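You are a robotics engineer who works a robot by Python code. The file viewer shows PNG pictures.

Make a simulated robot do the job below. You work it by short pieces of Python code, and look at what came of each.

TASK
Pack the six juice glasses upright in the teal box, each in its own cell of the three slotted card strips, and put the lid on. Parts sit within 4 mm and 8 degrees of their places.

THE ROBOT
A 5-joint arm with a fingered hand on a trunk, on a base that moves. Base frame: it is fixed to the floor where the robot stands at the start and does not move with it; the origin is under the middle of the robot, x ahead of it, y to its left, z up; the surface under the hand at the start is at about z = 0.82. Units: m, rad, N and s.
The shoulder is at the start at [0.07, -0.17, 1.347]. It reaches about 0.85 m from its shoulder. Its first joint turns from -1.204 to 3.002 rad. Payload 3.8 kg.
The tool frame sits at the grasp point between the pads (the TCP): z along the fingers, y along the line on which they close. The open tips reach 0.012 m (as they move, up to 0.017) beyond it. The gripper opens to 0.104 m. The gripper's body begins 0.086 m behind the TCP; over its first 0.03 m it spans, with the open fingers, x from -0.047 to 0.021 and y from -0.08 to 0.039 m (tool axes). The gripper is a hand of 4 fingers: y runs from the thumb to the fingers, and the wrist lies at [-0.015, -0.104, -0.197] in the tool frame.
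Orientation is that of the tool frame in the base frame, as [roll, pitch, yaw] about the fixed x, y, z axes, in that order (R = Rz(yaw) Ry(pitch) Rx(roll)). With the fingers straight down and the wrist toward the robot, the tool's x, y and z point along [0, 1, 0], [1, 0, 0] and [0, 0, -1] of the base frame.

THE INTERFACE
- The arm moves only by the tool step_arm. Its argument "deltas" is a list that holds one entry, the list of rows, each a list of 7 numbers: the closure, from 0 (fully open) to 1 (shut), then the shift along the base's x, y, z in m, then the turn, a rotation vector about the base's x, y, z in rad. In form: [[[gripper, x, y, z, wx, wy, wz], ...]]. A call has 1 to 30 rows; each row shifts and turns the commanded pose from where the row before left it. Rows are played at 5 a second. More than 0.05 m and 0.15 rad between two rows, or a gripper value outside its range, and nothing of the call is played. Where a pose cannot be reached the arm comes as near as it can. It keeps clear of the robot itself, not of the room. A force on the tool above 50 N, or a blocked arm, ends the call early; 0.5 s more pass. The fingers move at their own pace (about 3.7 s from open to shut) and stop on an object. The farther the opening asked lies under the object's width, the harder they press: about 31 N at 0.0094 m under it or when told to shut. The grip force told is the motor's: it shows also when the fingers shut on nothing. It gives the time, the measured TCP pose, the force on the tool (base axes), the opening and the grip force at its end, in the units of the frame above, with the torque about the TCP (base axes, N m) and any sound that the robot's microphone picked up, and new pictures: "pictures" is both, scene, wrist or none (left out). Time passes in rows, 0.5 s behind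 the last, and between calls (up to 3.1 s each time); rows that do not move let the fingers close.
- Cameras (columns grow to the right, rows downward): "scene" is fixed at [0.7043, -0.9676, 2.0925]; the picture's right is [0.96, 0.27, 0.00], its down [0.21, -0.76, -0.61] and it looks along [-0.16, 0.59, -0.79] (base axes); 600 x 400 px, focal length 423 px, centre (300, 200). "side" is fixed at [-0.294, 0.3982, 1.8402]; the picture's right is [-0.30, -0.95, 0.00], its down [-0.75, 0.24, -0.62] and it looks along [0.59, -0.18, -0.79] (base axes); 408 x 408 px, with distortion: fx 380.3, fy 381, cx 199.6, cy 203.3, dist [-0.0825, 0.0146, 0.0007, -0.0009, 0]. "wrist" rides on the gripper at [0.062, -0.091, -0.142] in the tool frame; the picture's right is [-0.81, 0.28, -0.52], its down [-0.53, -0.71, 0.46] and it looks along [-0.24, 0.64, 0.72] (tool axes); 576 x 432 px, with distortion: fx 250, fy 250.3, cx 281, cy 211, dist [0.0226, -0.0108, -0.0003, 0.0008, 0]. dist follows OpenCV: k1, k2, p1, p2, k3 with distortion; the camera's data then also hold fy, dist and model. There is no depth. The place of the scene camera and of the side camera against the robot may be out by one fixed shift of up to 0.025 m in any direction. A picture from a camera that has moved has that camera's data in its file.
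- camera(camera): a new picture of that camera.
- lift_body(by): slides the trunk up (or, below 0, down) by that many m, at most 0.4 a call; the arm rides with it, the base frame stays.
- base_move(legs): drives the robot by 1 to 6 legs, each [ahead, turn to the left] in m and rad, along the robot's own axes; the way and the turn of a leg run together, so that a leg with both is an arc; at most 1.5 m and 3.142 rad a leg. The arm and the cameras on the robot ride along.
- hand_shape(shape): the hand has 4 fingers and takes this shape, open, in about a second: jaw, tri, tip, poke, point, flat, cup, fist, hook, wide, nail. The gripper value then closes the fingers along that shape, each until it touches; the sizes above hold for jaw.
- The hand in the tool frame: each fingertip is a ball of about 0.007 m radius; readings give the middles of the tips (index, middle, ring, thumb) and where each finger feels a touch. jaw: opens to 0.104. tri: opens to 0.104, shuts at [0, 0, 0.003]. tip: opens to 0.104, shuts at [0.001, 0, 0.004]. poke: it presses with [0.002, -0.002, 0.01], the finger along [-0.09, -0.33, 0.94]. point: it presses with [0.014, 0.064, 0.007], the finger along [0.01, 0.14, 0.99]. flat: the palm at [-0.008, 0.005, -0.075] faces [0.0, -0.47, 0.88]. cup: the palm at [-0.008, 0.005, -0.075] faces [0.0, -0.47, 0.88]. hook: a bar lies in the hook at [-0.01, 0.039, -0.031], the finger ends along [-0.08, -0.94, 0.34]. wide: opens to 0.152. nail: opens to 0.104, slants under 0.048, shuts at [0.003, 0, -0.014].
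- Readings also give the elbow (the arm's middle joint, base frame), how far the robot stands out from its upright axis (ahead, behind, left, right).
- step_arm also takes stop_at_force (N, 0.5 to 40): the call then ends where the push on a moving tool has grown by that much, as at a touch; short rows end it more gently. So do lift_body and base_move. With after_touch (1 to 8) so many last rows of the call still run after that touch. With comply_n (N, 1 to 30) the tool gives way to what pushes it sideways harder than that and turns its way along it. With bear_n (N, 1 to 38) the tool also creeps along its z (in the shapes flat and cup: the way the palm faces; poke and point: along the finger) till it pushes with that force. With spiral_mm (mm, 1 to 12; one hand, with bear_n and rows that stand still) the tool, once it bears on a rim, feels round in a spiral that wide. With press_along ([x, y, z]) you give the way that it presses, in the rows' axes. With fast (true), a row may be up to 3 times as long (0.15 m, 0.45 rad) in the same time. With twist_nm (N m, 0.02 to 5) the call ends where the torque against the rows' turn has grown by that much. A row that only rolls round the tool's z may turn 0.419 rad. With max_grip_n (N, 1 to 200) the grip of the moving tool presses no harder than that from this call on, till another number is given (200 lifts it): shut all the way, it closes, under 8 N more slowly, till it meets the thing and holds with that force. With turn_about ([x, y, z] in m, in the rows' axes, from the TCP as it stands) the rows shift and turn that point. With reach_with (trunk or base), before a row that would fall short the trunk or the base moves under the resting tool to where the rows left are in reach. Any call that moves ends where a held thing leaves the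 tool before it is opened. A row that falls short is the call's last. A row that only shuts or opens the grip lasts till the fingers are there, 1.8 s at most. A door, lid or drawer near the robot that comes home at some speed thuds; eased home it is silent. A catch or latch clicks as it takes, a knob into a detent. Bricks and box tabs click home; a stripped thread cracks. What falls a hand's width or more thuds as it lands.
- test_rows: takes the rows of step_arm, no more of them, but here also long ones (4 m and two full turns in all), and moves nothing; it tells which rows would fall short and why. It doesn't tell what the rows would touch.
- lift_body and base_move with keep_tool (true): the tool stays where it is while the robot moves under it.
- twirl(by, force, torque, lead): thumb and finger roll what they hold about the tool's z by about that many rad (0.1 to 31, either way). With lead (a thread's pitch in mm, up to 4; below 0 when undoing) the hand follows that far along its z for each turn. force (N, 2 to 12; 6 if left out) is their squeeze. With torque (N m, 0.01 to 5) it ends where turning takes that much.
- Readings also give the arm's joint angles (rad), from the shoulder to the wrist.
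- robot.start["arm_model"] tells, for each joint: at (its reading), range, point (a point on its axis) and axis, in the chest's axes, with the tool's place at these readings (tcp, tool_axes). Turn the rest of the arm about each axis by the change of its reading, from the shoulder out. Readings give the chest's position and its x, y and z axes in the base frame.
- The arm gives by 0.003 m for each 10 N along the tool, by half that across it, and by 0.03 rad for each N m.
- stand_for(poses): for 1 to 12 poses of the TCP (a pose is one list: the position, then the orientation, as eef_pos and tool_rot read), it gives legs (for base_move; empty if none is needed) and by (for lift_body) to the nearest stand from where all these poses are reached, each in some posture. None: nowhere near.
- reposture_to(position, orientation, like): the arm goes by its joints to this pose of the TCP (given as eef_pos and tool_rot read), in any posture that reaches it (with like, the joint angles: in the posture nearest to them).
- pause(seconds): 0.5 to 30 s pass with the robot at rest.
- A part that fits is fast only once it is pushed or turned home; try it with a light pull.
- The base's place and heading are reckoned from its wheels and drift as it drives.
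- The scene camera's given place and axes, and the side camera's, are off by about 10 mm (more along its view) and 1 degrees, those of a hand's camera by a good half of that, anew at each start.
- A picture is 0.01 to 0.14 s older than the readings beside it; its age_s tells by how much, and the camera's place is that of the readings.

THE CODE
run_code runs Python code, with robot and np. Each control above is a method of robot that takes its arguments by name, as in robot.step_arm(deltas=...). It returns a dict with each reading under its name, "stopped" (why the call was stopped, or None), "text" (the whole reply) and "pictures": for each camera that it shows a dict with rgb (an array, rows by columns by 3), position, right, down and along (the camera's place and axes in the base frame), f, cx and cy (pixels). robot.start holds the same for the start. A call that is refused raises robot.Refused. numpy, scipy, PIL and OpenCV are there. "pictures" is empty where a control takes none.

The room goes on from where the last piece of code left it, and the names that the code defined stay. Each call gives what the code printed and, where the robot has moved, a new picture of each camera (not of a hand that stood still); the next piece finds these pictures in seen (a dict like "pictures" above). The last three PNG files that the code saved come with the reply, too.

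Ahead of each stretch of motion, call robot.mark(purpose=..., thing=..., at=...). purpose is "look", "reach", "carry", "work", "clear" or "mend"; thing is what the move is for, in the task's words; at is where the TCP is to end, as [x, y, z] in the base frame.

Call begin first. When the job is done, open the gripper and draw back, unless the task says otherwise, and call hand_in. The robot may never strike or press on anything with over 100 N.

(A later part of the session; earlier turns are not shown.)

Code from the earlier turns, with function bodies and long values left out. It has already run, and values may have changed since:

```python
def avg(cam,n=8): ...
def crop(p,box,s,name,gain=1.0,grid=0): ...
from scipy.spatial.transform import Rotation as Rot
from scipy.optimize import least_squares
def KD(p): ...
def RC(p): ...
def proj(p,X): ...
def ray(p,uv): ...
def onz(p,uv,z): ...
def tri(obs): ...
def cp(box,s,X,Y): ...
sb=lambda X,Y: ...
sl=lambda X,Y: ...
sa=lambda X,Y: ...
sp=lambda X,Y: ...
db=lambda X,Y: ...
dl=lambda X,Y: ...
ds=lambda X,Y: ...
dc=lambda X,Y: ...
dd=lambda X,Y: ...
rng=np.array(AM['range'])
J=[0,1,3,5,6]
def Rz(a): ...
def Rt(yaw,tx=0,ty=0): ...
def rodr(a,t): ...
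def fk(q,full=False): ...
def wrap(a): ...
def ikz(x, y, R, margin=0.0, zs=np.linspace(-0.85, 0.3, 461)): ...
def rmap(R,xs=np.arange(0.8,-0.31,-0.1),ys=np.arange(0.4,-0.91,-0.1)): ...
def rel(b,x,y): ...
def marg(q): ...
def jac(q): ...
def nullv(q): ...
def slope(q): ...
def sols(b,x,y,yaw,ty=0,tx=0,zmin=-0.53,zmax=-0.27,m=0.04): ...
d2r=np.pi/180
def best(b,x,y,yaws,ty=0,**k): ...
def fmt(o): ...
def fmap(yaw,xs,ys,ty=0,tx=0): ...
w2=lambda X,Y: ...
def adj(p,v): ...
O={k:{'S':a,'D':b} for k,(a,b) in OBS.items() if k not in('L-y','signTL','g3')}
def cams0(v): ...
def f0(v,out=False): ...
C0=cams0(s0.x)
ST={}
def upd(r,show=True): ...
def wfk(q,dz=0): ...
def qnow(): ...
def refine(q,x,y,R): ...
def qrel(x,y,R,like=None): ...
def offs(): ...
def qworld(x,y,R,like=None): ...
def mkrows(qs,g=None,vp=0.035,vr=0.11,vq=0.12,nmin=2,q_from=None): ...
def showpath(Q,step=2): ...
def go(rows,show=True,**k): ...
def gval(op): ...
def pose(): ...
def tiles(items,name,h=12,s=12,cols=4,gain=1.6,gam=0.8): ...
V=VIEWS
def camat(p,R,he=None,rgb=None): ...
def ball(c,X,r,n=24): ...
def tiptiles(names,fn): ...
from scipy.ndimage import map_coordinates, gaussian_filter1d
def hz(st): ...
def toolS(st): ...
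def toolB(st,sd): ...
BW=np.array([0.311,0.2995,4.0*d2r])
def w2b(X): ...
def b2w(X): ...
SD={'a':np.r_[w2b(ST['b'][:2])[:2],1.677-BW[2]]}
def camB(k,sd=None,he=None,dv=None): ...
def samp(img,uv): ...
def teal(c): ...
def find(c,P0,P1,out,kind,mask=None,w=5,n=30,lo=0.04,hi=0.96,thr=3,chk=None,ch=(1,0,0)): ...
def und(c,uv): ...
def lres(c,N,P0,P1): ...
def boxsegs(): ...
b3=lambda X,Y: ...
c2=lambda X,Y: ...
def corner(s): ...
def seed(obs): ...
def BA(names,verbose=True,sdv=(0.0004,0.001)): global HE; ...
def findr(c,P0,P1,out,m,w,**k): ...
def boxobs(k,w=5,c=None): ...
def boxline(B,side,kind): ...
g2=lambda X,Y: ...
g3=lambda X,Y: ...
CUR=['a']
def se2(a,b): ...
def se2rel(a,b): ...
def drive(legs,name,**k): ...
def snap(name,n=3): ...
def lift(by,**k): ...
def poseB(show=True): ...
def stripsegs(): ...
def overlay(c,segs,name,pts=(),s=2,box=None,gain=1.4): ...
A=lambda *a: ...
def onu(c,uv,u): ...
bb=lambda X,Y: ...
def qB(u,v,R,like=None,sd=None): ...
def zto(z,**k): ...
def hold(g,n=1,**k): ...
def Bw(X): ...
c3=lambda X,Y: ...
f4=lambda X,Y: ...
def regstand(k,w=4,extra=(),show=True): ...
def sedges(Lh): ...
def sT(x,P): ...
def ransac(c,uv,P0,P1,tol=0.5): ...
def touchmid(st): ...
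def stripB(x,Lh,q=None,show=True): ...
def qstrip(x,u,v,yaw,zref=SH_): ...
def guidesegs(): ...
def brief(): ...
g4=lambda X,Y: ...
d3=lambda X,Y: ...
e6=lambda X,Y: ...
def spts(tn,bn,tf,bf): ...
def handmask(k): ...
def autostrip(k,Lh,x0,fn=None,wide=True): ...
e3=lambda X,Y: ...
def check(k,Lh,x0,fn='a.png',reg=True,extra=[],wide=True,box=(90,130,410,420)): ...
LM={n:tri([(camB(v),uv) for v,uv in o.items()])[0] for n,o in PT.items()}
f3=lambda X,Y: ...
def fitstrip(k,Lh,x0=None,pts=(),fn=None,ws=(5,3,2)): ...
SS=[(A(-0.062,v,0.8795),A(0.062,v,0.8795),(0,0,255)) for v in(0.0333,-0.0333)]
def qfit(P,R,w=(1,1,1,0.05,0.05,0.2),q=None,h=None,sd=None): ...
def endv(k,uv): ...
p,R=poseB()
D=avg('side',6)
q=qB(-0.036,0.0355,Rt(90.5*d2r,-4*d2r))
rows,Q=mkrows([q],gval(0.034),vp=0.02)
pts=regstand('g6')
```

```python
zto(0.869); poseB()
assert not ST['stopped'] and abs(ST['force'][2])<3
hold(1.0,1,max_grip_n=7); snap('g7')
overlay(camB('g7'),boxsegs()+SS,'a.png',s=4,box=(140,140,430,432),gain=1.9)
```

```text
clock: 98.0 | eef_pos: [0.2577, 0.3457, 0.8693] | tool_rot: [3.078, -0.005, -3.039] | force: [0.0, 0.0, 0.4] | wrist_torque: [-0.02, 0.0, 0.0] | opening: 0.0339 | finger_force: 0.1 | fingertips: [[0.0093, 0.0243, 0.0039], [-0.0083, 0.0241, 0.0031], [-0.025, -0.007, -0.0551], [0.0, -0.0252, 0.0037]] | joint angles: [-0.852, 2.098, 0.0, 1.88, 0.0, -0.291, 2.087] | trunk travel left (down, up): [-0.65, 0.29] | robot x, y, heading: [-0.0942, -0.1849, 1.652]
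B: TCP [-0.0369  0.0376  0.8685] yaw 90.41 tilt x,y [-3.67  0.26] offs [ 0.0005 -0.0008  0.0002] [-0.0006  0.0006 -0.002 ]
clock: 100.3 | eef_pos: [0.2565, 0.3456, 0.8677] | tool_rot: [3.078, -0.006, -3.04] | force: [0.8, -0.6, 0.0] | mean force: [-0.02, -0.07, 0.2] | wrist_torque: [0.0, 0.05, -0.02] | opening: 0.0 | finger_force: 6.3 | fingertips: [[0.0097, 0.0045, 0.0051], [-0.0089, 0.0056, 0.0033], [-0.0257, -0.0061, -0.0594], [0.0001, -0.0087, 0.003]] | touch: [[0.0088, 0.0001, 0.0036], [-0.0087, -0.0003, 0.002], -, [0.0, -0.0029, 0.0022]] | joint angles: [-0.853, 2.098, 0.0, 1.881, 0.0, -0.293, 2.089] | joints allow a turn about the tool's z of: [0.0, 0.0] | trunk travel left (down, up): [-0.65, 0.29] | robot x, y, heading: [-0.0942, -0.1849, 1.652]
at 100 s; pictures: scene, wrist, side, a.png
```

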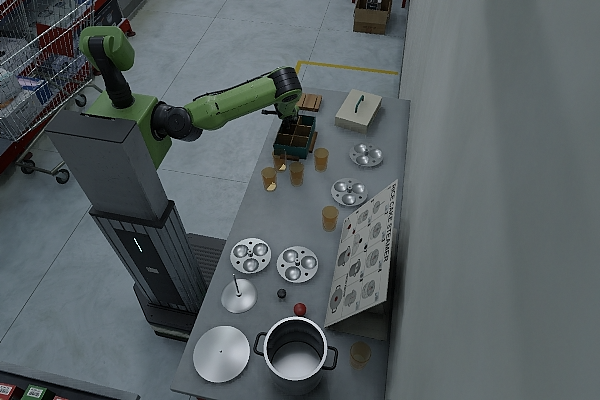

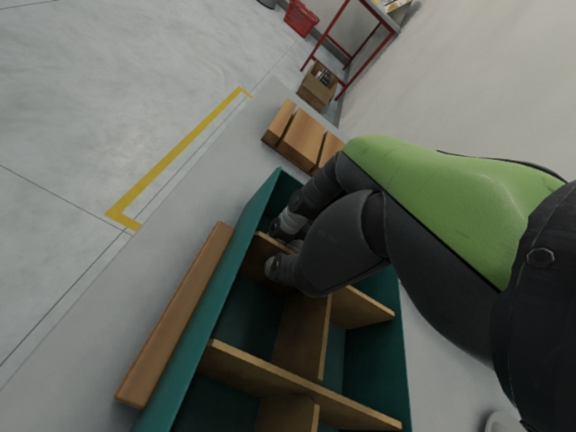

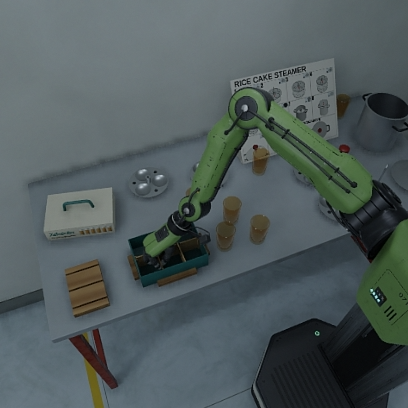

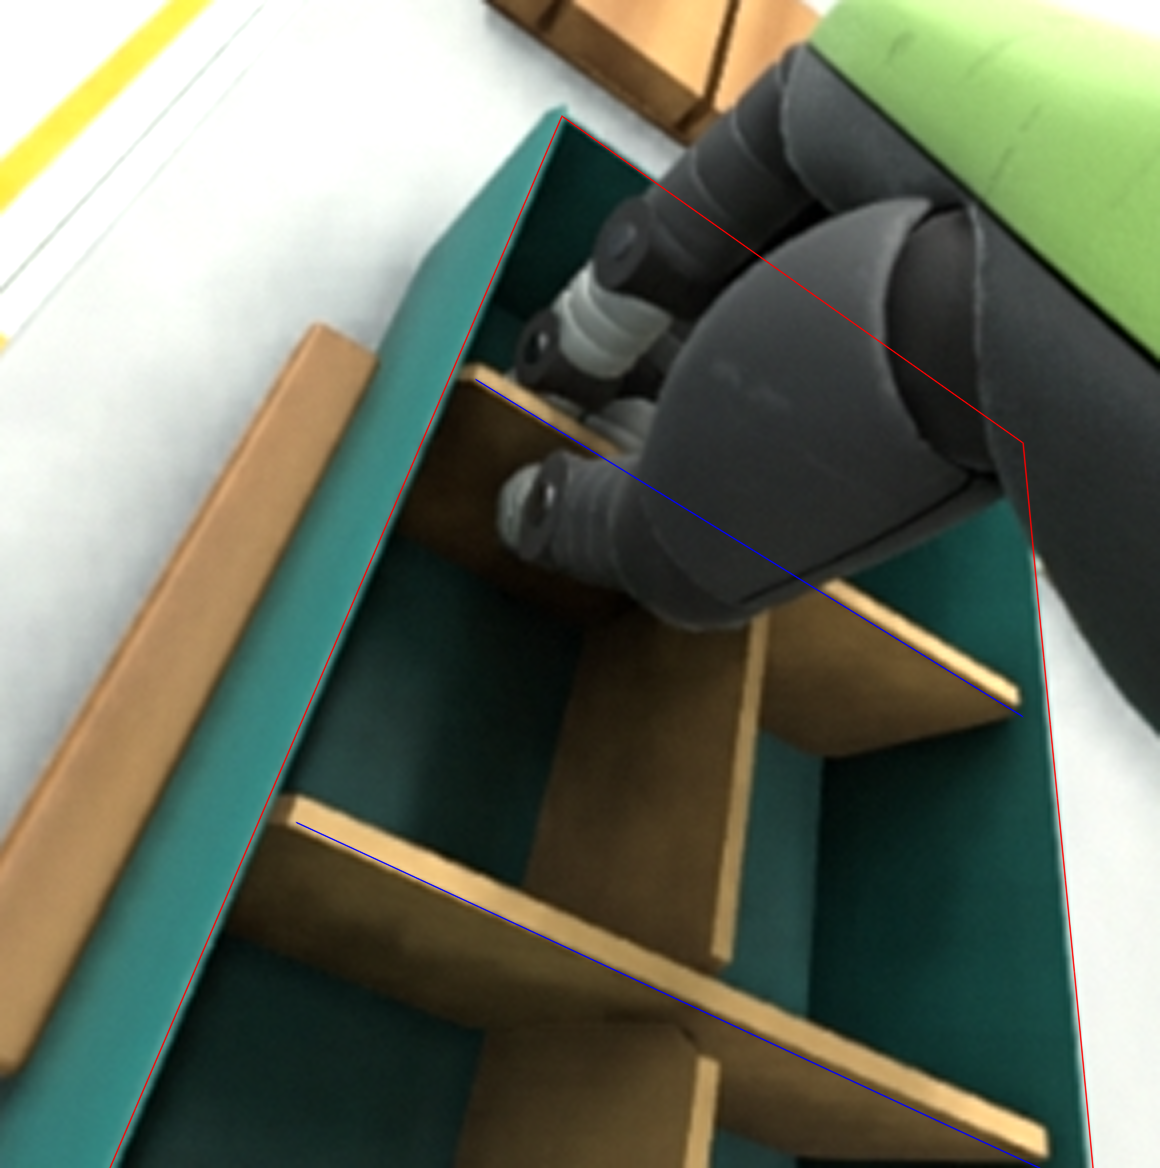

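```python
def toB(p):
    q=dict(p); q['position']=w2b(p['position'])
    for k in('right','down','along'): q[k]=Rz(-BW[2])@p[k]
    return q
# refine the fixed cameras in the box frame
KN={'box+x+y':corner((1,1)),'box-x+y':corner((-1,1)),'box-x-y':corner((-1,-1)),'box+x-y':corner((1,-1))}
KN={k:v+[np.sign(v[0])*0.001,np.sign(v[1])*0.002,-0.001] for k,v in KN.items()}
KN.update({'S1-y':LM['S1n'],'S2-y':LM['S2n'],'S2+y':A(-0.0695,0.319,0.879),'L+y':A(0.04,0.352,0.879)})
CB0={k:toB(v) for k,v in C0.items()}
def cams1(v): return {k:adj(CB0[k],v[6*i:6*i+6]) for i,k in enumerate('SDW')}
def f1(v,out=False):
    C=cams1(v); r=[]; X={}
    for k,o in O.items():
        X[k],e=tri([(C[c],uv) for c,uv in o.items()])
        for c,uv in o.items(): r+=list((proj(C[c],KN.get(k,X[k]))[0]-uv)/0.4)
    for g in[('lid+x+y','lid-x+y','lid-x-y','lid+x-y'),('g1','g2','g4','g5','g6'),('tray1','tray2','tAp','tBp'),('t2a','t2b','t2c','tAa','tAb','tBa','tBb','tBc')]:
        z=np.array([X[k][2] for k in g]); r+=list((z-z.mean())/0.001)
    r+=list(v/np.r_[[0.01]*3,[0.01]*3,[0.01]*3,[0.01]*3,0.01,0.01,0.002,0.005,0.005,0.015])
    return X if out else np.array(r)
s1=least_squares(f1,np.zeros(18),loss='soft_l1',x_scale=0.01); CB=cams1(s1.x); XB=f1(s1.x,True); print(s1.x.reshape(-1,3),s1.cost)
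for k in XB:
    if k[0] in 'glhs' or k.startswith('tray') or k.startswith('box'): print(k,XB[k])
def fixed(k,p): c=dict(CB[k]); c['rgb']=p['rgb']; return c
from scipy.spatial import ConvexHull
GL=dict(rt=0.028,rb=0.023,h=0.087); ZT=0.821
ang=np.linspace(0,2*np.pi,72,endpoint=False); circ=np.c_[np.cos(ang),np.sin(ang),0*ang]
def ghull(c,top,G=None,R=np.eye(3)):
    G=GL if G is None else G
    uv=proj(c,np.vstack([top+G['rt']*circ@R.T,top+(G['rb']*circ-[0,0,G['h']])@R.T])); return uv[ConvexHull(uv).vertices]
def hdist(H,P):
    a=H; b=np.roll(H,-1,0); t=b-a; n=np.c_[t[:,1],-t[:,0]]/np.linalg.norm(t,axis=1,keepdims=True)
    return ((P[:,None,:]-a[None])*n[None]).sum(2).max(1)
def gedge(c,H,m=None,w=5,n=50,thr=1.0):
    Hc=np.vstack([H,H[:1]]); d=np.r_[0,np.cumsum(np.linalg.norm(np.diff(Hc,axis=0),axis=1))]; s=np.arange(-w-3,w+3.01,0.25); out=[]; Hh,Ww=c['rgb'].shape[:2]
    for t in np.linspace(0,d[-1],n,endpoint=False):
        i=np.searchsorted(d,t,'right')-1; tt=(Hc[i+1]-Hc[i])/(d[i+1]-d[i]); uv=Hc[i]+tt*(t-d[i]); nn=A(tt[1],-tt[0])
        if not(3<uv[0]<Ww-4 and 3<uv[1]<Hh-4) or (m is not None and m[int(uv[1]),int(uv[0])]): continue
        col=samp(c['rgb'],uv+np.outer(s,nn)); o=np.clip((col[:,0]-col[:,2])/(col.sum(1)+30)*300,-50,60); g=-gaussian_filter1d(o,2.5,order=1)*4; g[:12]=-9; g[-12:]=-9; j=int(np.argmax(g))
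        if g[j]>thr and 12<j<len(s)-13 and o[j+10]<14: out.append(uv+s[j]*nn)
    return np.array(out).reshape(-1,2)
def gfit(cs,uv0,dims=False,ws=(8,4,3)):
    x=np.r_[uv0,GL['rt'],GL['rb'],GL['h']]; x00=x.copy()
    un=lambda x:(A(x[0],x[1],ZT+x[4]),dict(rt=x[2],rb=x[3],h=x[4]))
    for w in ws:
        E=[gedge(c,ghull(c,*un(x)),m,w) for c,m in cs]
        r=least_squares(lambda x:np.concatenate([hdist(ghull(c,*un(x)),e)/0.5 for (c,m),e in zip(cs,E) if len(e)]+[(x[2:]-x00[2:])/(0.01 if dims else 1e-5),(x[:2]-x00[:2])/0.01]),x,x_scale=0.005,loss='cauchy'); x=r.x
    print('glass',x,[(len(e),np.median(np.abs(hdist(ghull(c,*un(x)),e))).round(2) if len(e) else 0) for (c,m),e in zip(cs,E)]); return x,E
def gsegs(top,R=np.eye(3),col=(255,0,0)):
    a=top+GL['rt']*circ[::3]@R.T; b=top+(GL['rb']*circ[::3]-[0,0,GL['h']])@R.T
    return [(P[i],P[(i+1)%len(P)],col) for P in(a,b) for i in range(len(P))]
x,E=gfit([(camB(k),handmask(k)) for k in('a3','c1','g1','e1')],(-0.025,-0.174),True); GL.update(rt=x[2],rb=x[3],h=x[4]); G3=x[:2]
overlay(camB('c1'),gsegs(A(*x[:2],ZT+x[4])),'a.png',E[1],s=7,box=(50,65,170,200))
overlay(camB('g1'),gsegs(A(*x[:2],ZT+x[4])),'b.png',E[2],s=7,box=(0,225,125,340))
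p,R=toolB(V['g5']['st'],SD['g']); cD=fixed('D',V['g5']['D'])
grid=[(p+R@A(-0.01,y,-0.06),p+R@A(-0.01,y,0.0),(255,0,0)) for y in(0.04,0.05,0.06)]+[(p+R@A(-0.01,0.04,z),p+R@A(-0.01,0.06,z),(255,255,0)) for z in(0,-0.02,-0.04,-0.06)]
overlay(cD,grid+boxsegs(),'c.png',proj(cD,np.array(V['g5']['st']['fingertips'])@R.T+p),s=16,box=(145,222,205,280),gain=2.5)
```

```text
[[ 0.0054  0.0032 -0.0032]
 [ 0.001   0.004   0.0013]
 [ 0.0037  0.0013 -0.0029]
 [-0.0017 -0.0001 -0.0009]
 [ 0.0002  0.0014  0.0011]
 [ 0.0001 -0.0006  0.0004]] 27.81835683665053
box+x+y [0.0664 0.1016 0.8817]
box-x+y [-0.0669  0.1009  0.8819]
box-x-y [-0.0679 -0.1023  0.8822]
box+x-y [ 0.0681 -0.1007  0.8802]
boxb-x-y [-0.0691 -0.1004  0.8216]
lid+x+y [0.3367 0.3058 0.8738]
lid-x+y [0.1969 0.3386 0.8726]
lid-x-y [0.1489 0.1308 0.8715]
lid+x-y [0.2923 0.0998 0.8716]
lidb-x-y [0.1492 0.132  0.8224]
h-y [0.2333 0.1743 0.8737]
h+y [0.2533 0.2638 0.873 ]
g1 [ 0.1353 -0.1371  0.9081]
g2 [ 0.0565 -0.2309  0.9077]
g4 [-0.0396 -0.2786  0.9083]
g5 [ 0.218  -0.4173  0.9112]
g6 [ 0.3805 -0.8784  0.9078]
tray1 [ 0.307  -0.0289  0.8549]
tray2 [ 0.2678 -0.2441  0.8537]
signBL [ 0.2648 -0.3762  0.829 ]
sTR [ 0.4177 -0.799   1.085 ]
glass [-0.0244 -0.1743  0.029   0.0239  0.0875] [(46, np.float64(0.24)), (46, np.float64(0.25)), (42, np.float64(1.15)), (27, np.float64(0.23))]
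at 100 s; pictures: a.png, b.png, c.png
```

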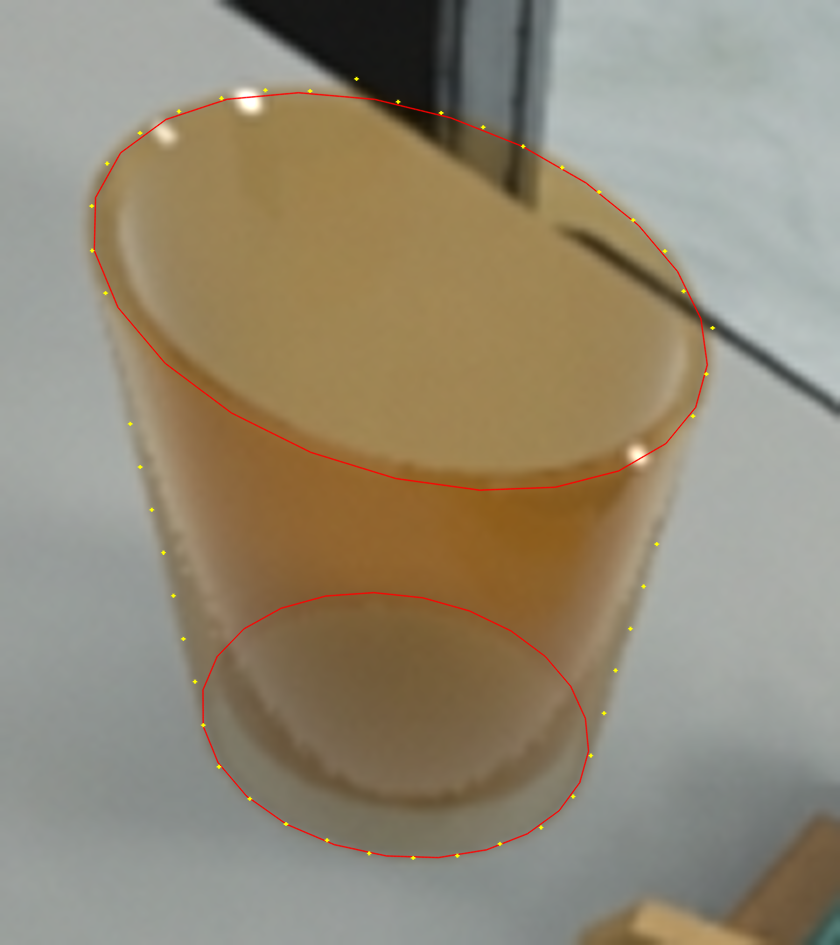

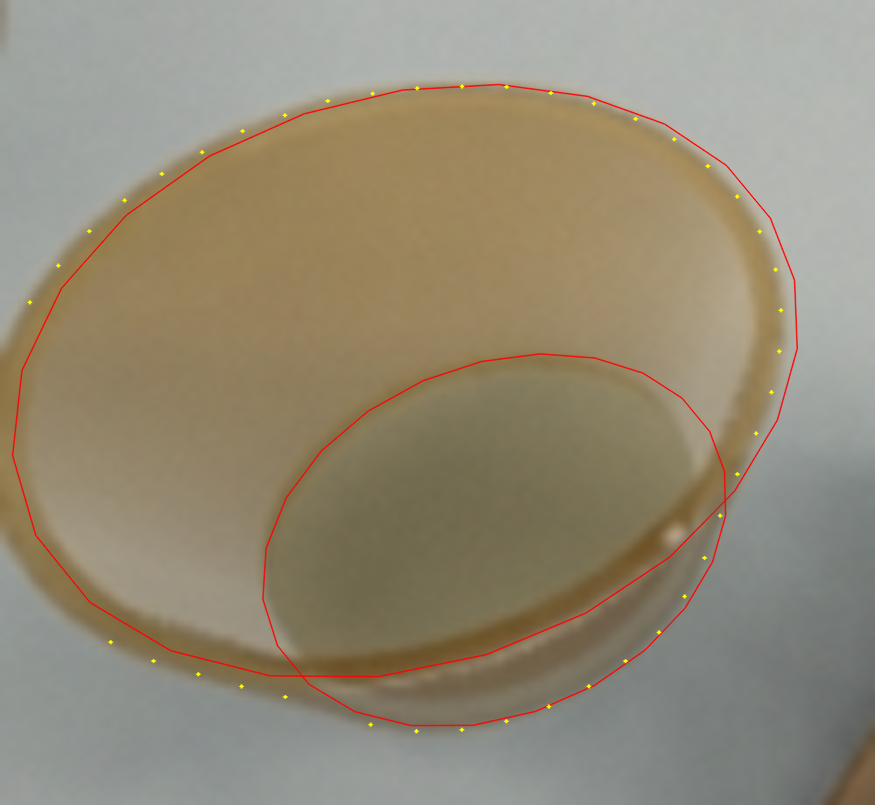

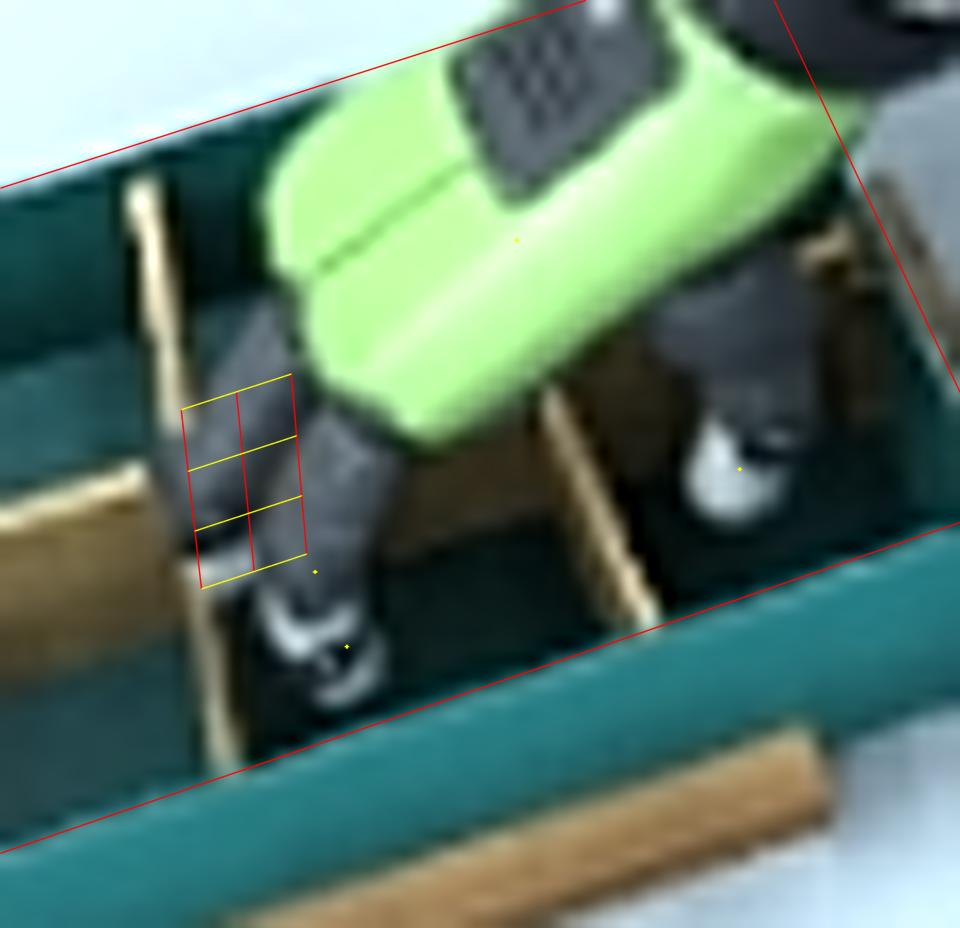

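```python
GP={'g1':A(0.1353,-0.1371,ZT),'g2':A(0.0565,-0.2309,ZT),'g3':A(-0.0244,-0.1743,ZT),'g4':A(-0.0396,-0.2786,ZT),'g5':A(0.218,-0.4173,ZT),'g6':A(0.3805,-0.8784,ZT)}
cS=CB['S']; POT=tri([(cS,sp(542,713)),(CB['D'],A(386,106))])[0]; print('pot',POT)
SG=[onz(cS,sp(733,195),0.823),onz(cS,sp(658,625),0.823),XB['sTR'],onz(cS,sp(950,37),1.085)]; print(SG)
def sdcyl(P,c,r,z0,z1):
    a=np.hypot(P[:,0]-c[0],P[:,1]-c[1])-r; b=np.maximum(z0-P[:,2],P[:,2]-z1); return np.where((a>0)&(b>0),np.hypot(a,b),np.maximum(a,b))
def sdbox(P,c,h,R=np.eye(3)):
    d=np.abs((P-c)@R)-h; return np.linalg.norm(np.maximum(d,0),axis=1)+np.minimum(d.max(1),0)
LIDC=np.mean([XB[k] for k in('lid+x+y','lid-x+y','lid-x-y','lid+x-y')],0); LIDY=-12.6*d2r
e1=SG[0]-SG[1]; e1/=np.linalg.norm(e1); e2=SG[3]-SG[0]; e2-=e1*(e1@e2); L2_=np.linalg.norm(e2); e2/=L2_; RSG=np.c_[e1,e2,np.cross(e1,e2)]
def objs(P,skip=()):
    o={k:sdcyl(P,g,np.clip(GL['rb']+(P[:,2]-g[2])/GL['h']*(GL['rt']-GL['rb']),GL['rb'],GL['rt']),g[2],g[2]+GL['h']) for k,g in GP.items()}
    o['box']=sdbox(P,A(0,0,0.851),A(0.069,0.103,0.031)); o['table']=P[:,2]-ZT
    o['lid']=np.minimum(sdbox(P,A(*LIDC[:2],0.847),A(0.073,0.107,0.026),Rz(LIDY)),sdbox(P,A(*LIDC[:2],0.89),A(0.005,0.05,0.02),Rz(LIDY)))
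    o['sign']=sdbox(P,np.mean(SG,0),A(0.215,L2_/2,0.003),RSG); o['pot']=np.minimum(sdcyl(P,POT,0.085,ZT,POT[2]),sdbox(P,POT-[0,0,0.025],A(0.115,0.035,0.008)))
    o['trays']=np.min([np.minimum(sdcyl(P,XB[k],0.075,ZT,0.835),sdcyl(P,XB[k],0.01,ZT,0.856)) for k in('tray1','tray2','tAp','tBp')],0); o['wall']=0.47-P[:,0]
    return {k:v for k,v in o.items() if k not in skip}
def handsph(op):
    y=op/2+0.007; b=min(0.019,0.066-y)
    S=[(0.009,y,0.004,0.0075),(0.009,y+0.005,-0.01,0.008),(0.009,y+min(b,0.008),-0.025,0.009),(-0.009,y,0.004,0.0075),(-0.01,y+b*0.62,-0.006,0.008),(-0.011,y+b,-0.022,0.009),(0,-y-0.001,0.003,0.009),(0,-y-0.006,-0.012,0.010),(0.003,-y-0.004,-0.03,0.012),(0.005,-0.03,-0.065,0.02),(-0.03,0.015,-0.04,0.012),(-0.01,0.02,-0.08,0.035),(-0.012,-0.03,-0.115,0.04),(-0.015,-0.07,-0.155,0.04),(0.062,-0.091,-0.150,0.032)]
    return np.array(S)
def clear(Q,op,held=None,skip=(),dz=0,sd=None,show=True):
    sd=SD[CUR[0]] if sd is None else sd; S=handsph(op); res={}
    if held is not None: S=np.vstack([S,held])
    for i,q in enumerate(Q):
        s_=sd[i] if np.ndim(sd)==2 else sd
        p,R,pts=fk(q); Z=Rz(s_[2]); t=A(s_[0],s_[1],hz(ST)+dz); arm=np.vstack([np.linspace(pts[3],pts[2],5),np.linspace(pts[2],pts[1],5)])
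        P=np.vstack([S[:,:3]@R.T+p,arm])@Z.T+t; r=np.r_[S[:,3],[0.055]*10]
        for k,d in objs(P,skip).items():
            d=d-r; j=int(np.argmin(d))
            if k not in res or d[j]<res[k][0]: res[k]=(round(float(d[j]),4),i,j)
    o=sorted(res.items(),key=lambda t:t[1][0])
    if show: print('clearance',o[:3])
    return o[0][1][0]
GZ=0.011
def heldglass(): return np.vstack([np.c_[r*circ[::6,:2],np.full(12,z-GZ),np.zeros(12)] for r,z in[(GL['rb'],GL['h']),(0.0265,0.044),(0.012,GL['h'])]])
def vias(u,v,R,n=4,mid=None,sd=None,q_from=None):
    sd=SD[CUR[0]] if sd is None else sd; st=dict(ST); st['q']=ST['q'] if q_from is None else q_from
    p,R0=toolB(st,sd); rv=Rot.from_matrix(R@R0.T).as_rotvec(); q=st['q']; out=[]
    for s in np.linspace(0,1,n+1)[1:]:
        P=p[:2]+s*(A(u,v)-p[:2])+(0 if mid is None else 4*s*(1-s)*np.array(mid)); q=qB(P[0],P[1],Rot.from_rotvec(s*rv).as_matrix()@R0,q,sd); assert q is not None,s; out.append(q)
    return out
robot.mark(purpose='clear',thing='first short slotted card strip',at=Bw([-0.037,0.038,1.045]))
hold(gval(0.028),1,show=False); brief()
qs=vias(*GP['g1'][:2],Rt(108*d2r)); dz=0.935-(fk(qs[-1])[0][2]+hz(ST)); print(dz)
lift(dz); snap('g8'); pts=regstand('g8')
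overlay(camB('g8'),boxsegs()+SS,'a.png',pts,s=5,box=(110,240,330,432),gain=1.7)
rows,Q=mkrows(vias(*GP['g1'][:2],Rt(108*d2r)),gval(0.08),vr=0.13); showpath(Q); clear(Q,0.08)
```

```text
pot [ 0.21   -0.9282  0.9778]
[array([ 0.2636, -0.3728,  0.823 ]), array([ 0.2672, -0.7915,  0.823 ]), array([ 0.4177, -0.799 ,  1.085 ]), array([ 0.4182, -0.3796,  1.085 ])]
t 101.6 op 0.0255 F 0.1 force [0.1, 0.5, 0.1] tips [0.0084, 0.0205, 0.0052] [-0.0091, 0.0213, 0.0037] [-0.0002, -0.0218, 0.0029] None
0.1813353464787455
clock: 104.3 | eef_pos: [0.2582, 0.3444, 1.0488] | tool_rot: [3.079, -0.007, -3.039] | force: [0.0, 0.1, 0.1] | wrist_torque: [-0.01, 0.0, 0.01] | opening: 0.026 | finger_force: 0.0 | fingertips: [[0.0091, 0.021, 0.0038], [-0.0091, 0.0213, 0.0037], [-0.0257, -0.007, -0.0547], [-0.0002, -0.0218, 0.0029]] | joint angles: [-0.853, 2.094, 0.0, 1.88, 0.0, -0.291, 2.086] | trunk travel left (down, up): [-0.831, 0.109] | robot x, y, heading: [-0.0942, -0.1849, 1.652]
stand g [-0.4355 -0.4536  1.558 ] [((1, 0), 'sil', 19, np.float64(-0.26)), ((-1, 0), 'ridge', 27, np.float64(0.19)), ((0, 1), 'sil', 13, np.float64(0.0))]
[0.256 0.345 1.049] tilt 3.6 yaw 95.8 m 0.30
[0.28  0.325 1.028] tilt 3.1 yaw 97.9 m 0.30
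[0.319 0.292 0.993] tilt 2.5 yaw 101.9 m 0.28
[0.364 0.254 0.96 ] tilt 1.5 yaw 106.2 m 0.26
[0.412 0.213 0.939] tilt 0.6 yaw 110.8 m 0.22
[0.442 0.188 0.934] tilt 0.0 yaw 113.7 m 0.20
[0.442 0.188 0.934] tilt 0.0 yaw 113.7 m 0.20
clearance [('g1', (0.0154, 9, 6)), ('box', (0.0486, 8, 0)), ('g2', (0.0659, 8, 6))]
at 104 s; pictures: scene, wrist, side, a.png
```

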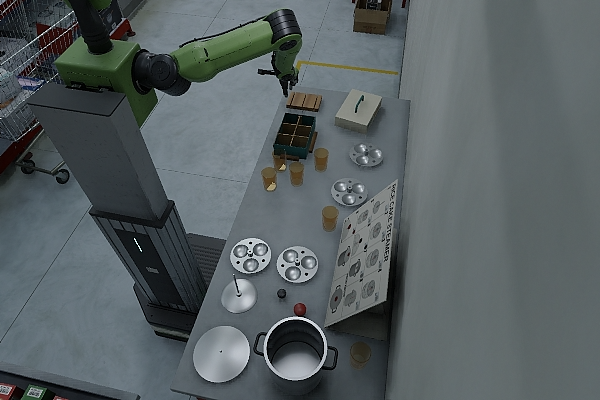

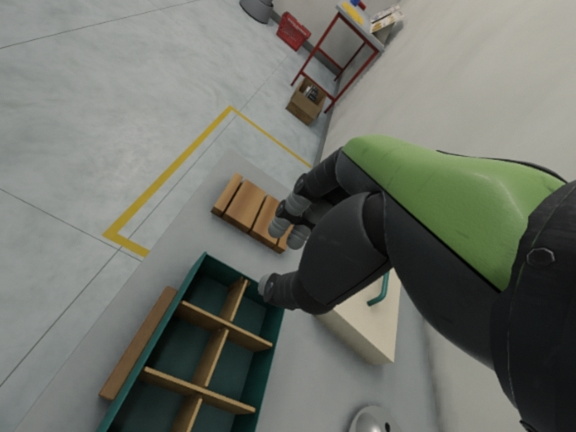

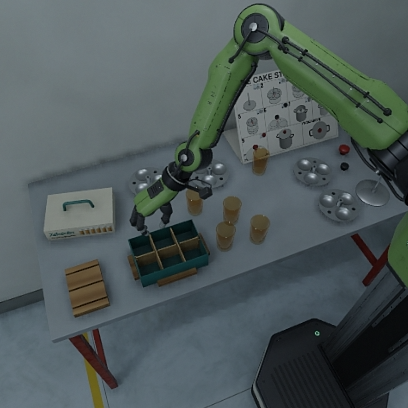

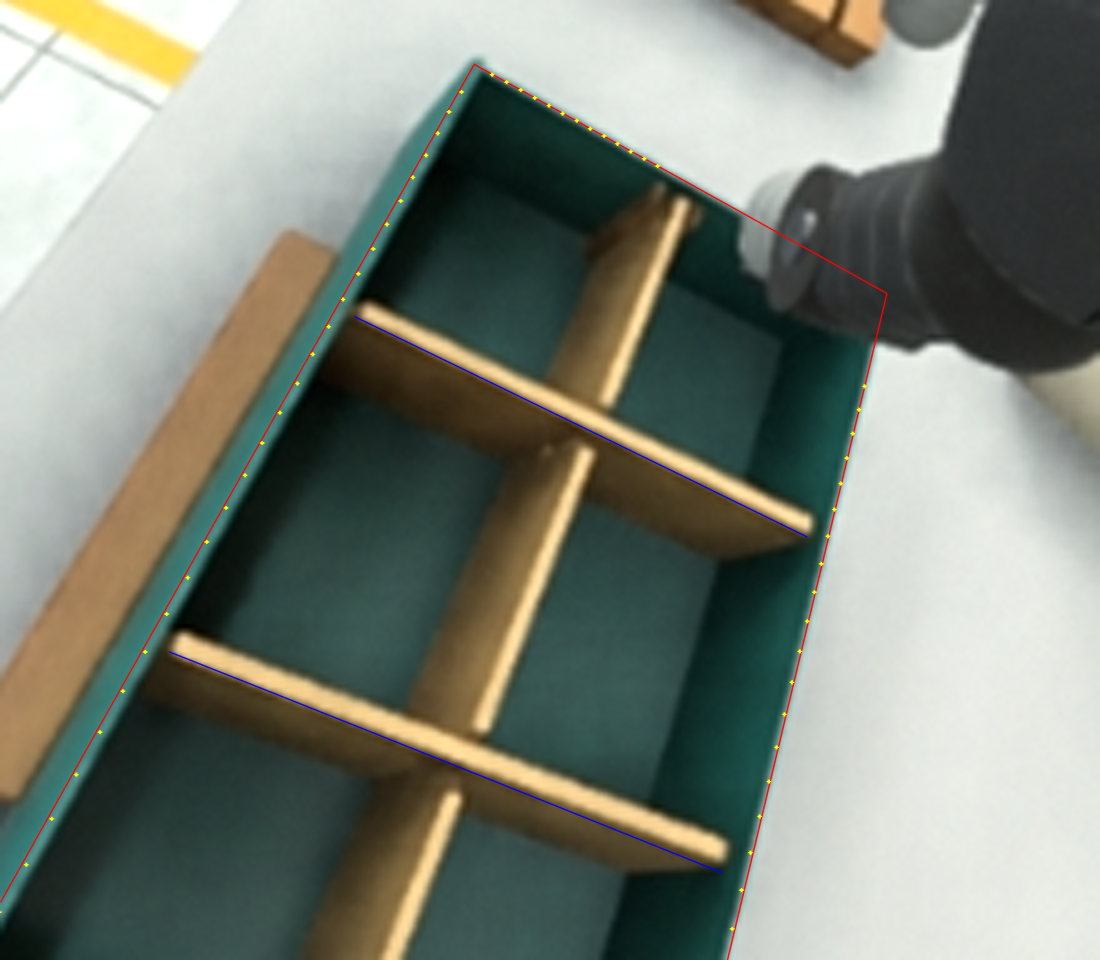

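```python
robot.mark(purpose='reach',thing='first juice glass',at=Bw([*GP['g1'][:2],0.8975]))
go(rows,False); brief(); poseB(); snap('h1')
x,E=gfit([(camB('h1'),handmask('h1'))],GP['g1'][:2])
overlay(camB('h1'),boxsegs()+gsegs(A(*x[:2],ZT+GL['h'])),'a.png',E[0],s=3,box=(40,80,400,380),gain=1.5)
```

```text
t 106.8 op 0.0804 F 0.0 force [0.3, 0.0, 0.2] tips [0.0091, 0.0475, 0.0032] [-0.0096, 0.0472, 0.0039] [-0.0002, -0.0479, 0.0028] None
B: TCP [ 0.1356 -0.1344  0.936 ] yaw 108.18 tilt x,y [-0.32 -0.06] offs [-0.0002 -0.0004  0.0001] [ 0.0027  0.001  -0.0004]
glass [ 0.138  -0.1372  0.029   0.0239  0.0875] [(33, np.float64(0.04))]
at 107 s; pictures: scene, wrist, side, a.png
```

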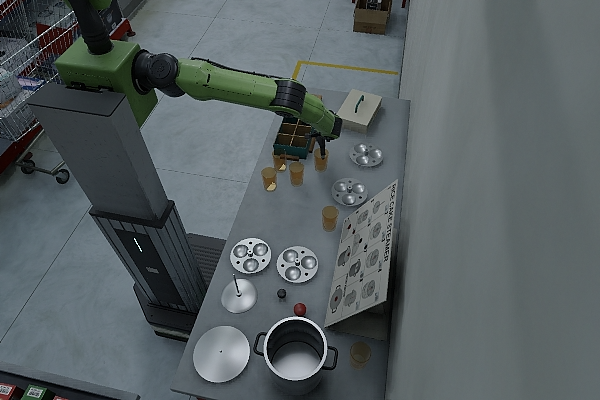

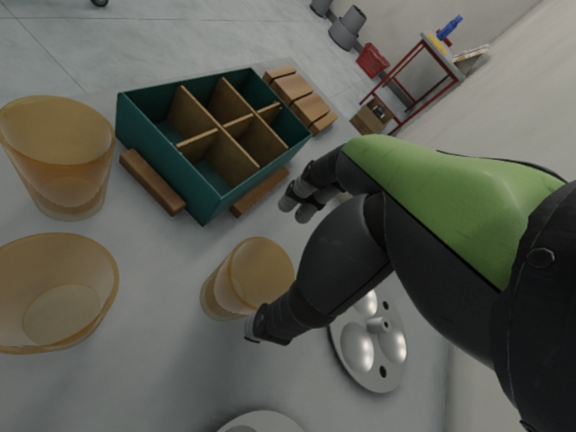

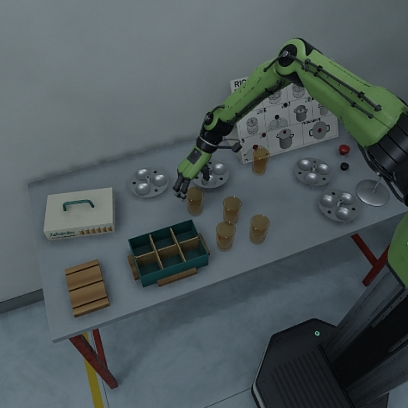

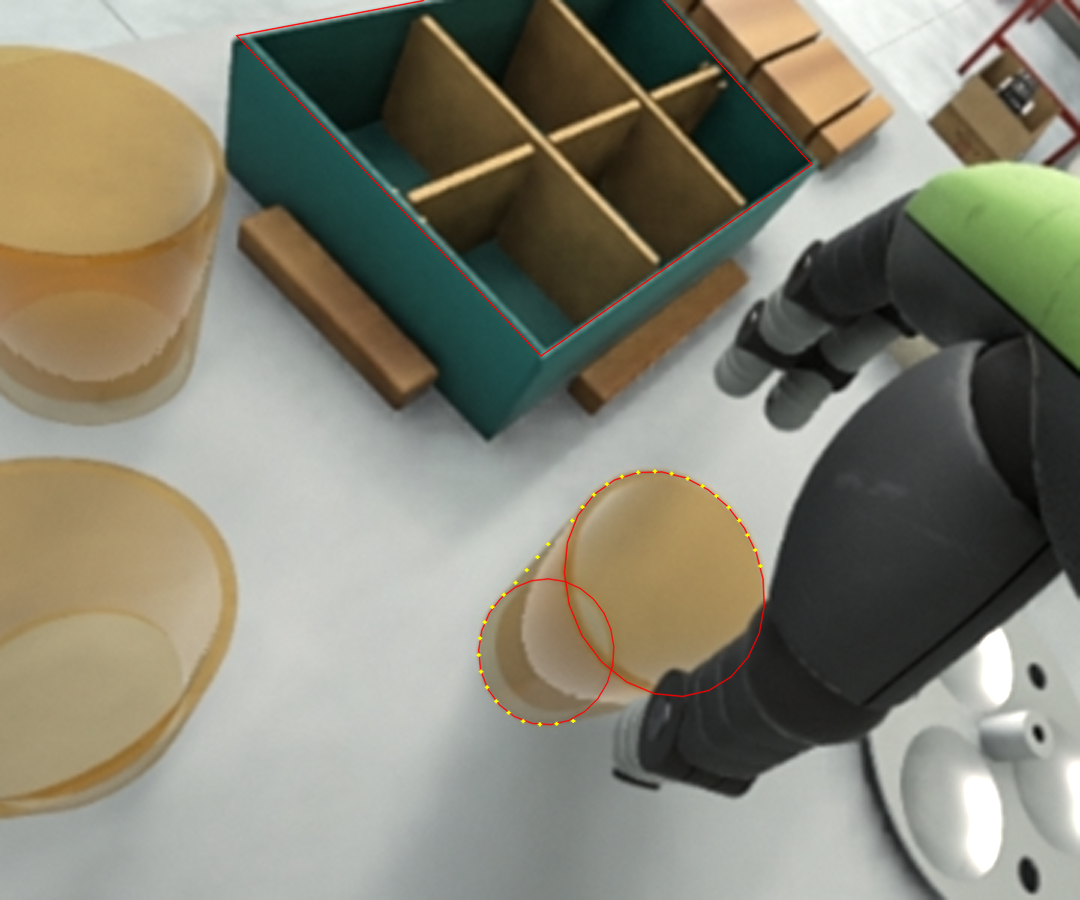

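```python
GP['g1'][:2]=x[:2]
for k in('g2','g3'): GP[k][:2]=gfit([(camB('h1'),handmask('h1'))],GP[k][:2])[0][:2]
def gtool(name,k):
    snap(k,2); x,E=gfit([(camB(k),handmask(k))],GP[name][:2],ws=(6,3)); GP[name][:2]=x[:2]; p,R=poseB(); d=R.T@(A(*x[:2],ZT+GL['h'])-p); print('glass top in tool mm',(d*1000).round(1)); return d,E
zto(ZT+GL['h']-GZ); d,E=gtool('g1','h2')
overlay(camB('h2'),gsegs(GP['g1']+[0,0,GL['h']]),'a.png',E[0],s=5,box=(190,160,370,360),gain=1.5)
```

```text
glass [ 0.0588 -0.2314  0.029   0.0239  0.0875] [(33, np.float64(0.03))]
glass [-0.023  -0.173   0.029   0.0239  0.0875] [(45, np.float64(0.22))]
clock: 107.9 | eef_pos: [0.443, 0.1902, 0.8967] | tool_rot: [3.137, 0.001, -2.729] | force: [-0.7, -0.4, 0.2] | wrist_torque: [-0.01, -0.01, 0.02] | opening: 0.0804 | finger_force: 0.0 | fingertips: [[0.0091, 0.0475, 0.0032], [-0.0096, 0.0472, 0.0039], [-0.0257, -0.007, -0.0547], [-0.0002, -0.0479, 0.0028]] | joint angles: [-0.951, 1.545, 0.0, 1.293, 0.0, 0.475, 1.279] | trunk travel left (down, up): [-0.793, 0.147] | robot x, y, heading: [-0.0942, -0.1849, 1.652]
glass [ 0.1379 -0.1372  0.029   0.0239  0.0875] [(20, np.float64(0.07))]
B: TCP [ 0.1353 -0.1343  0.898 ] yaw 108.13 tilt x,y [-0.32 -0.03] offs [ 0.0012 -0.0008 -0.0009] [-0.0009 -0.001  -0.0026]
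glass top in tool mm [ -1.5  -3.5 -10.5]
at 108 s; pictures: scene, wrist, side, a.png
```

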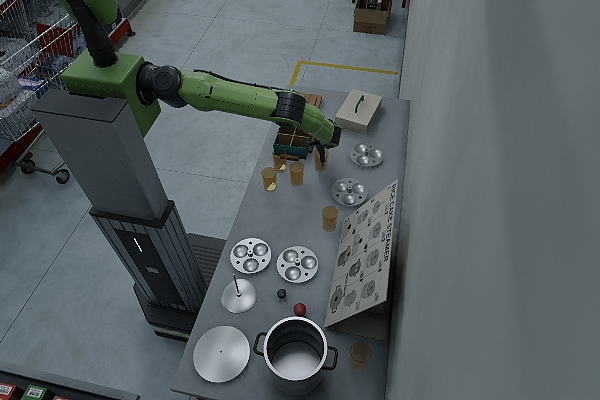

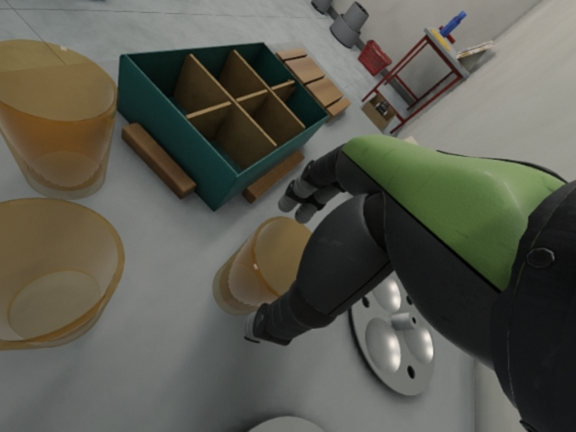

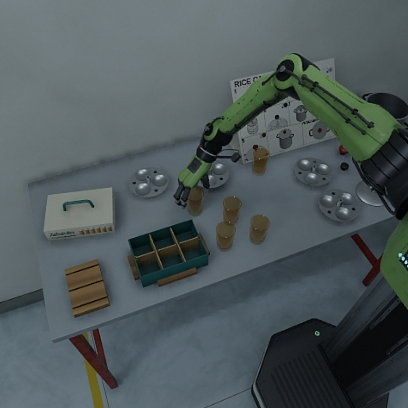

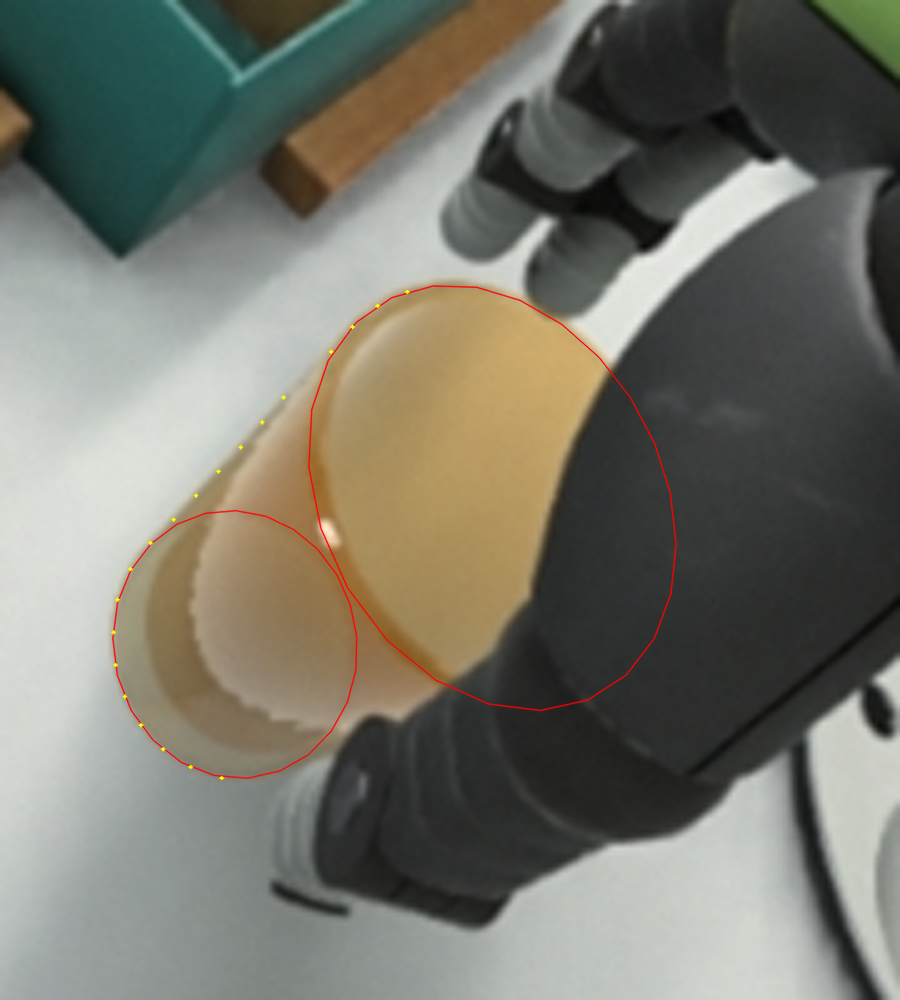

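```python
def grip(name,F=12):
    p,R=poseB(False); t=GP[name][:2]-(R@A(0,-0.001,0))[:2]; e=np.linalg.norm(t-p[:2])
    if e>0.0012:
        q=qfit(A(*t,p[2]),R,w=(1,1,0.3,0.3,0.3,0.1)); rows,Q=mkrows([q],1.0); rows=list(rows)+[[1.0,0,0,0,0,0,0]]*6
    else: rows=[[1.0,0,0,0,0,0,0]]*2
    return go(rows,max_grip_n=F)
FL=np.diag([1.,-1,-1])
def inhand(k,x0=None,fn=None,ws=(6,3,2)):
    c=camat(np.zeros(3),np.eye(3),rgb=V[k]['rgb']); V[k].pop('occ',None); m=handmask(k); T=np.array(V[k]['st']['fingertips'])
    x=A(0,-0.001,-GZ,0,0) if x0 is None else np.array(x0); Rg=lambda x:Rot.from_rotvec([x[3],x[4],0]).as_matrix()@FL
    H=lambda x:ghull(c,x[:3],R=Rg(x))
    for w in ws:
        E=gedge(c,H(x),m,w,n=80)
        r=least_squares(lambda x:np.r_[hdist(H(x),E)/0.5,(x[:3]-Rg(x)[:,2]*0.014-[0,-0.001,0.003])/[0.0015,0.0015,0.003],x[3:]/0.15],x,x_scale=0.005,loss='cauchy'); x=r.x
    bot=x[:3]-Rg(x)[:,2]*GL['h']; print(k,'top mm',(x[:3]*1000).round(1),'tilt deg',np.degrees(x[3:]).round(1),'bottom mm',(bot*1000).round(1),len(E),np.median(np.abs(hdist(H(x),E))).round(2))
    V[k]['occ']=[H(x).astype(int).tolist()]
    if fn: overlay(c,gsegs(x[:3],Rg(x)),fn,E,s=5,box=(190,160,370,360),gain=1.5)
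    return x
grip('g1'); snap('h3',2); xg=inhand('h3')
assert ST['finger_force']>8 and ST['opening']>0.045
CELL={(i,j):A(i*0.0337,j*0.0671+0.0007) for i in(-1,1) for j in(-1,0,1)}
robot.mark(purpose='carry',thing='first juice glass',at=Bw([*CELL[1,1],0.9]))
lift(0.075); snap('h4',2); xg=inhand('h4',xg,'a.png')
```

```text
clock: 110.0 | eef_pos: [0.4456, 0.1886, 0.8972] | tool_rot: [3.137, -0.001, -2.729] | force: [-0.6, 0.2, 0.1] | mean force: [-0.08, 0.23, 0.02] | wrist_torque: [0.01, 0.04, 0.04] | opening: 0.0468 | finger_force: 11.7 | fingertips: [[0.009, 0.0291, 0.0036], [-0.0084, 0.0289, 0.0042], [-0.0255, -0.0071, -0.0614], [0.0002, -0.0351, 0.0031]] | touch: [[0.007, 0.0236, 0.0031], [-0.0085, 0.0239, 0.0031], -, [-0.0002, -0.0297, 0.0034]] | joint angles: [-0.951, 1.541, 0.0, 1.285, 0.0, 0.482, 1.276] | joints allow a turn about the tool's z of: [0.0, 0.0] | trunk travel left (down, up): [-0.793, 0.147] | robot x, y, heading: [-0.0942, -0.1849, 1.652]
h3 top mm [ -0.6  -1.1 -10.9] tilt deg [0.7 0.1] bottom mm [-0.5 -2.2 76.6] 30 0.04
clock: 111.5 | eef_pos: [0.4453, 0.1891, 0.9719] | tool_rot: [3.136, 0.001, -2.722] | force: [-0.1, 1.0, -1.3] | wrist_torque: [0.0, 0.02, 0.0] | opening: 0.0465 | finger_force: 12.2 | fingertips: [[0.009, 0.0291, 0.0036], [-0.0084, 0.0289, 0.0042], [-0.0247, -0.0041, -0.0656], [0.0002, -0.0351, 0.0031]] | touch: [[0.0062, 0.025, 0.0043], [-0.0082, 0.0248, 0.0033], -, [0.0003, -0.0298, 0.0029]] | joint angles: [-0.953, 1.541, 0.0, 1.283, 0.0, 0.485, 1.271] | trunk travel left (down, up): [-0.868, 0.072] | robot x, y, heading: [-0.0942, -0.1849, 1.652]
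h4 top mm [ -0.3  -1.  -10.8] tilt deg [ 0.6 -1. ] bottom mm [-1.9 -2.  76.6] 31 0.02
at 111 s; pictures: scene, wrist, side, a.png
```

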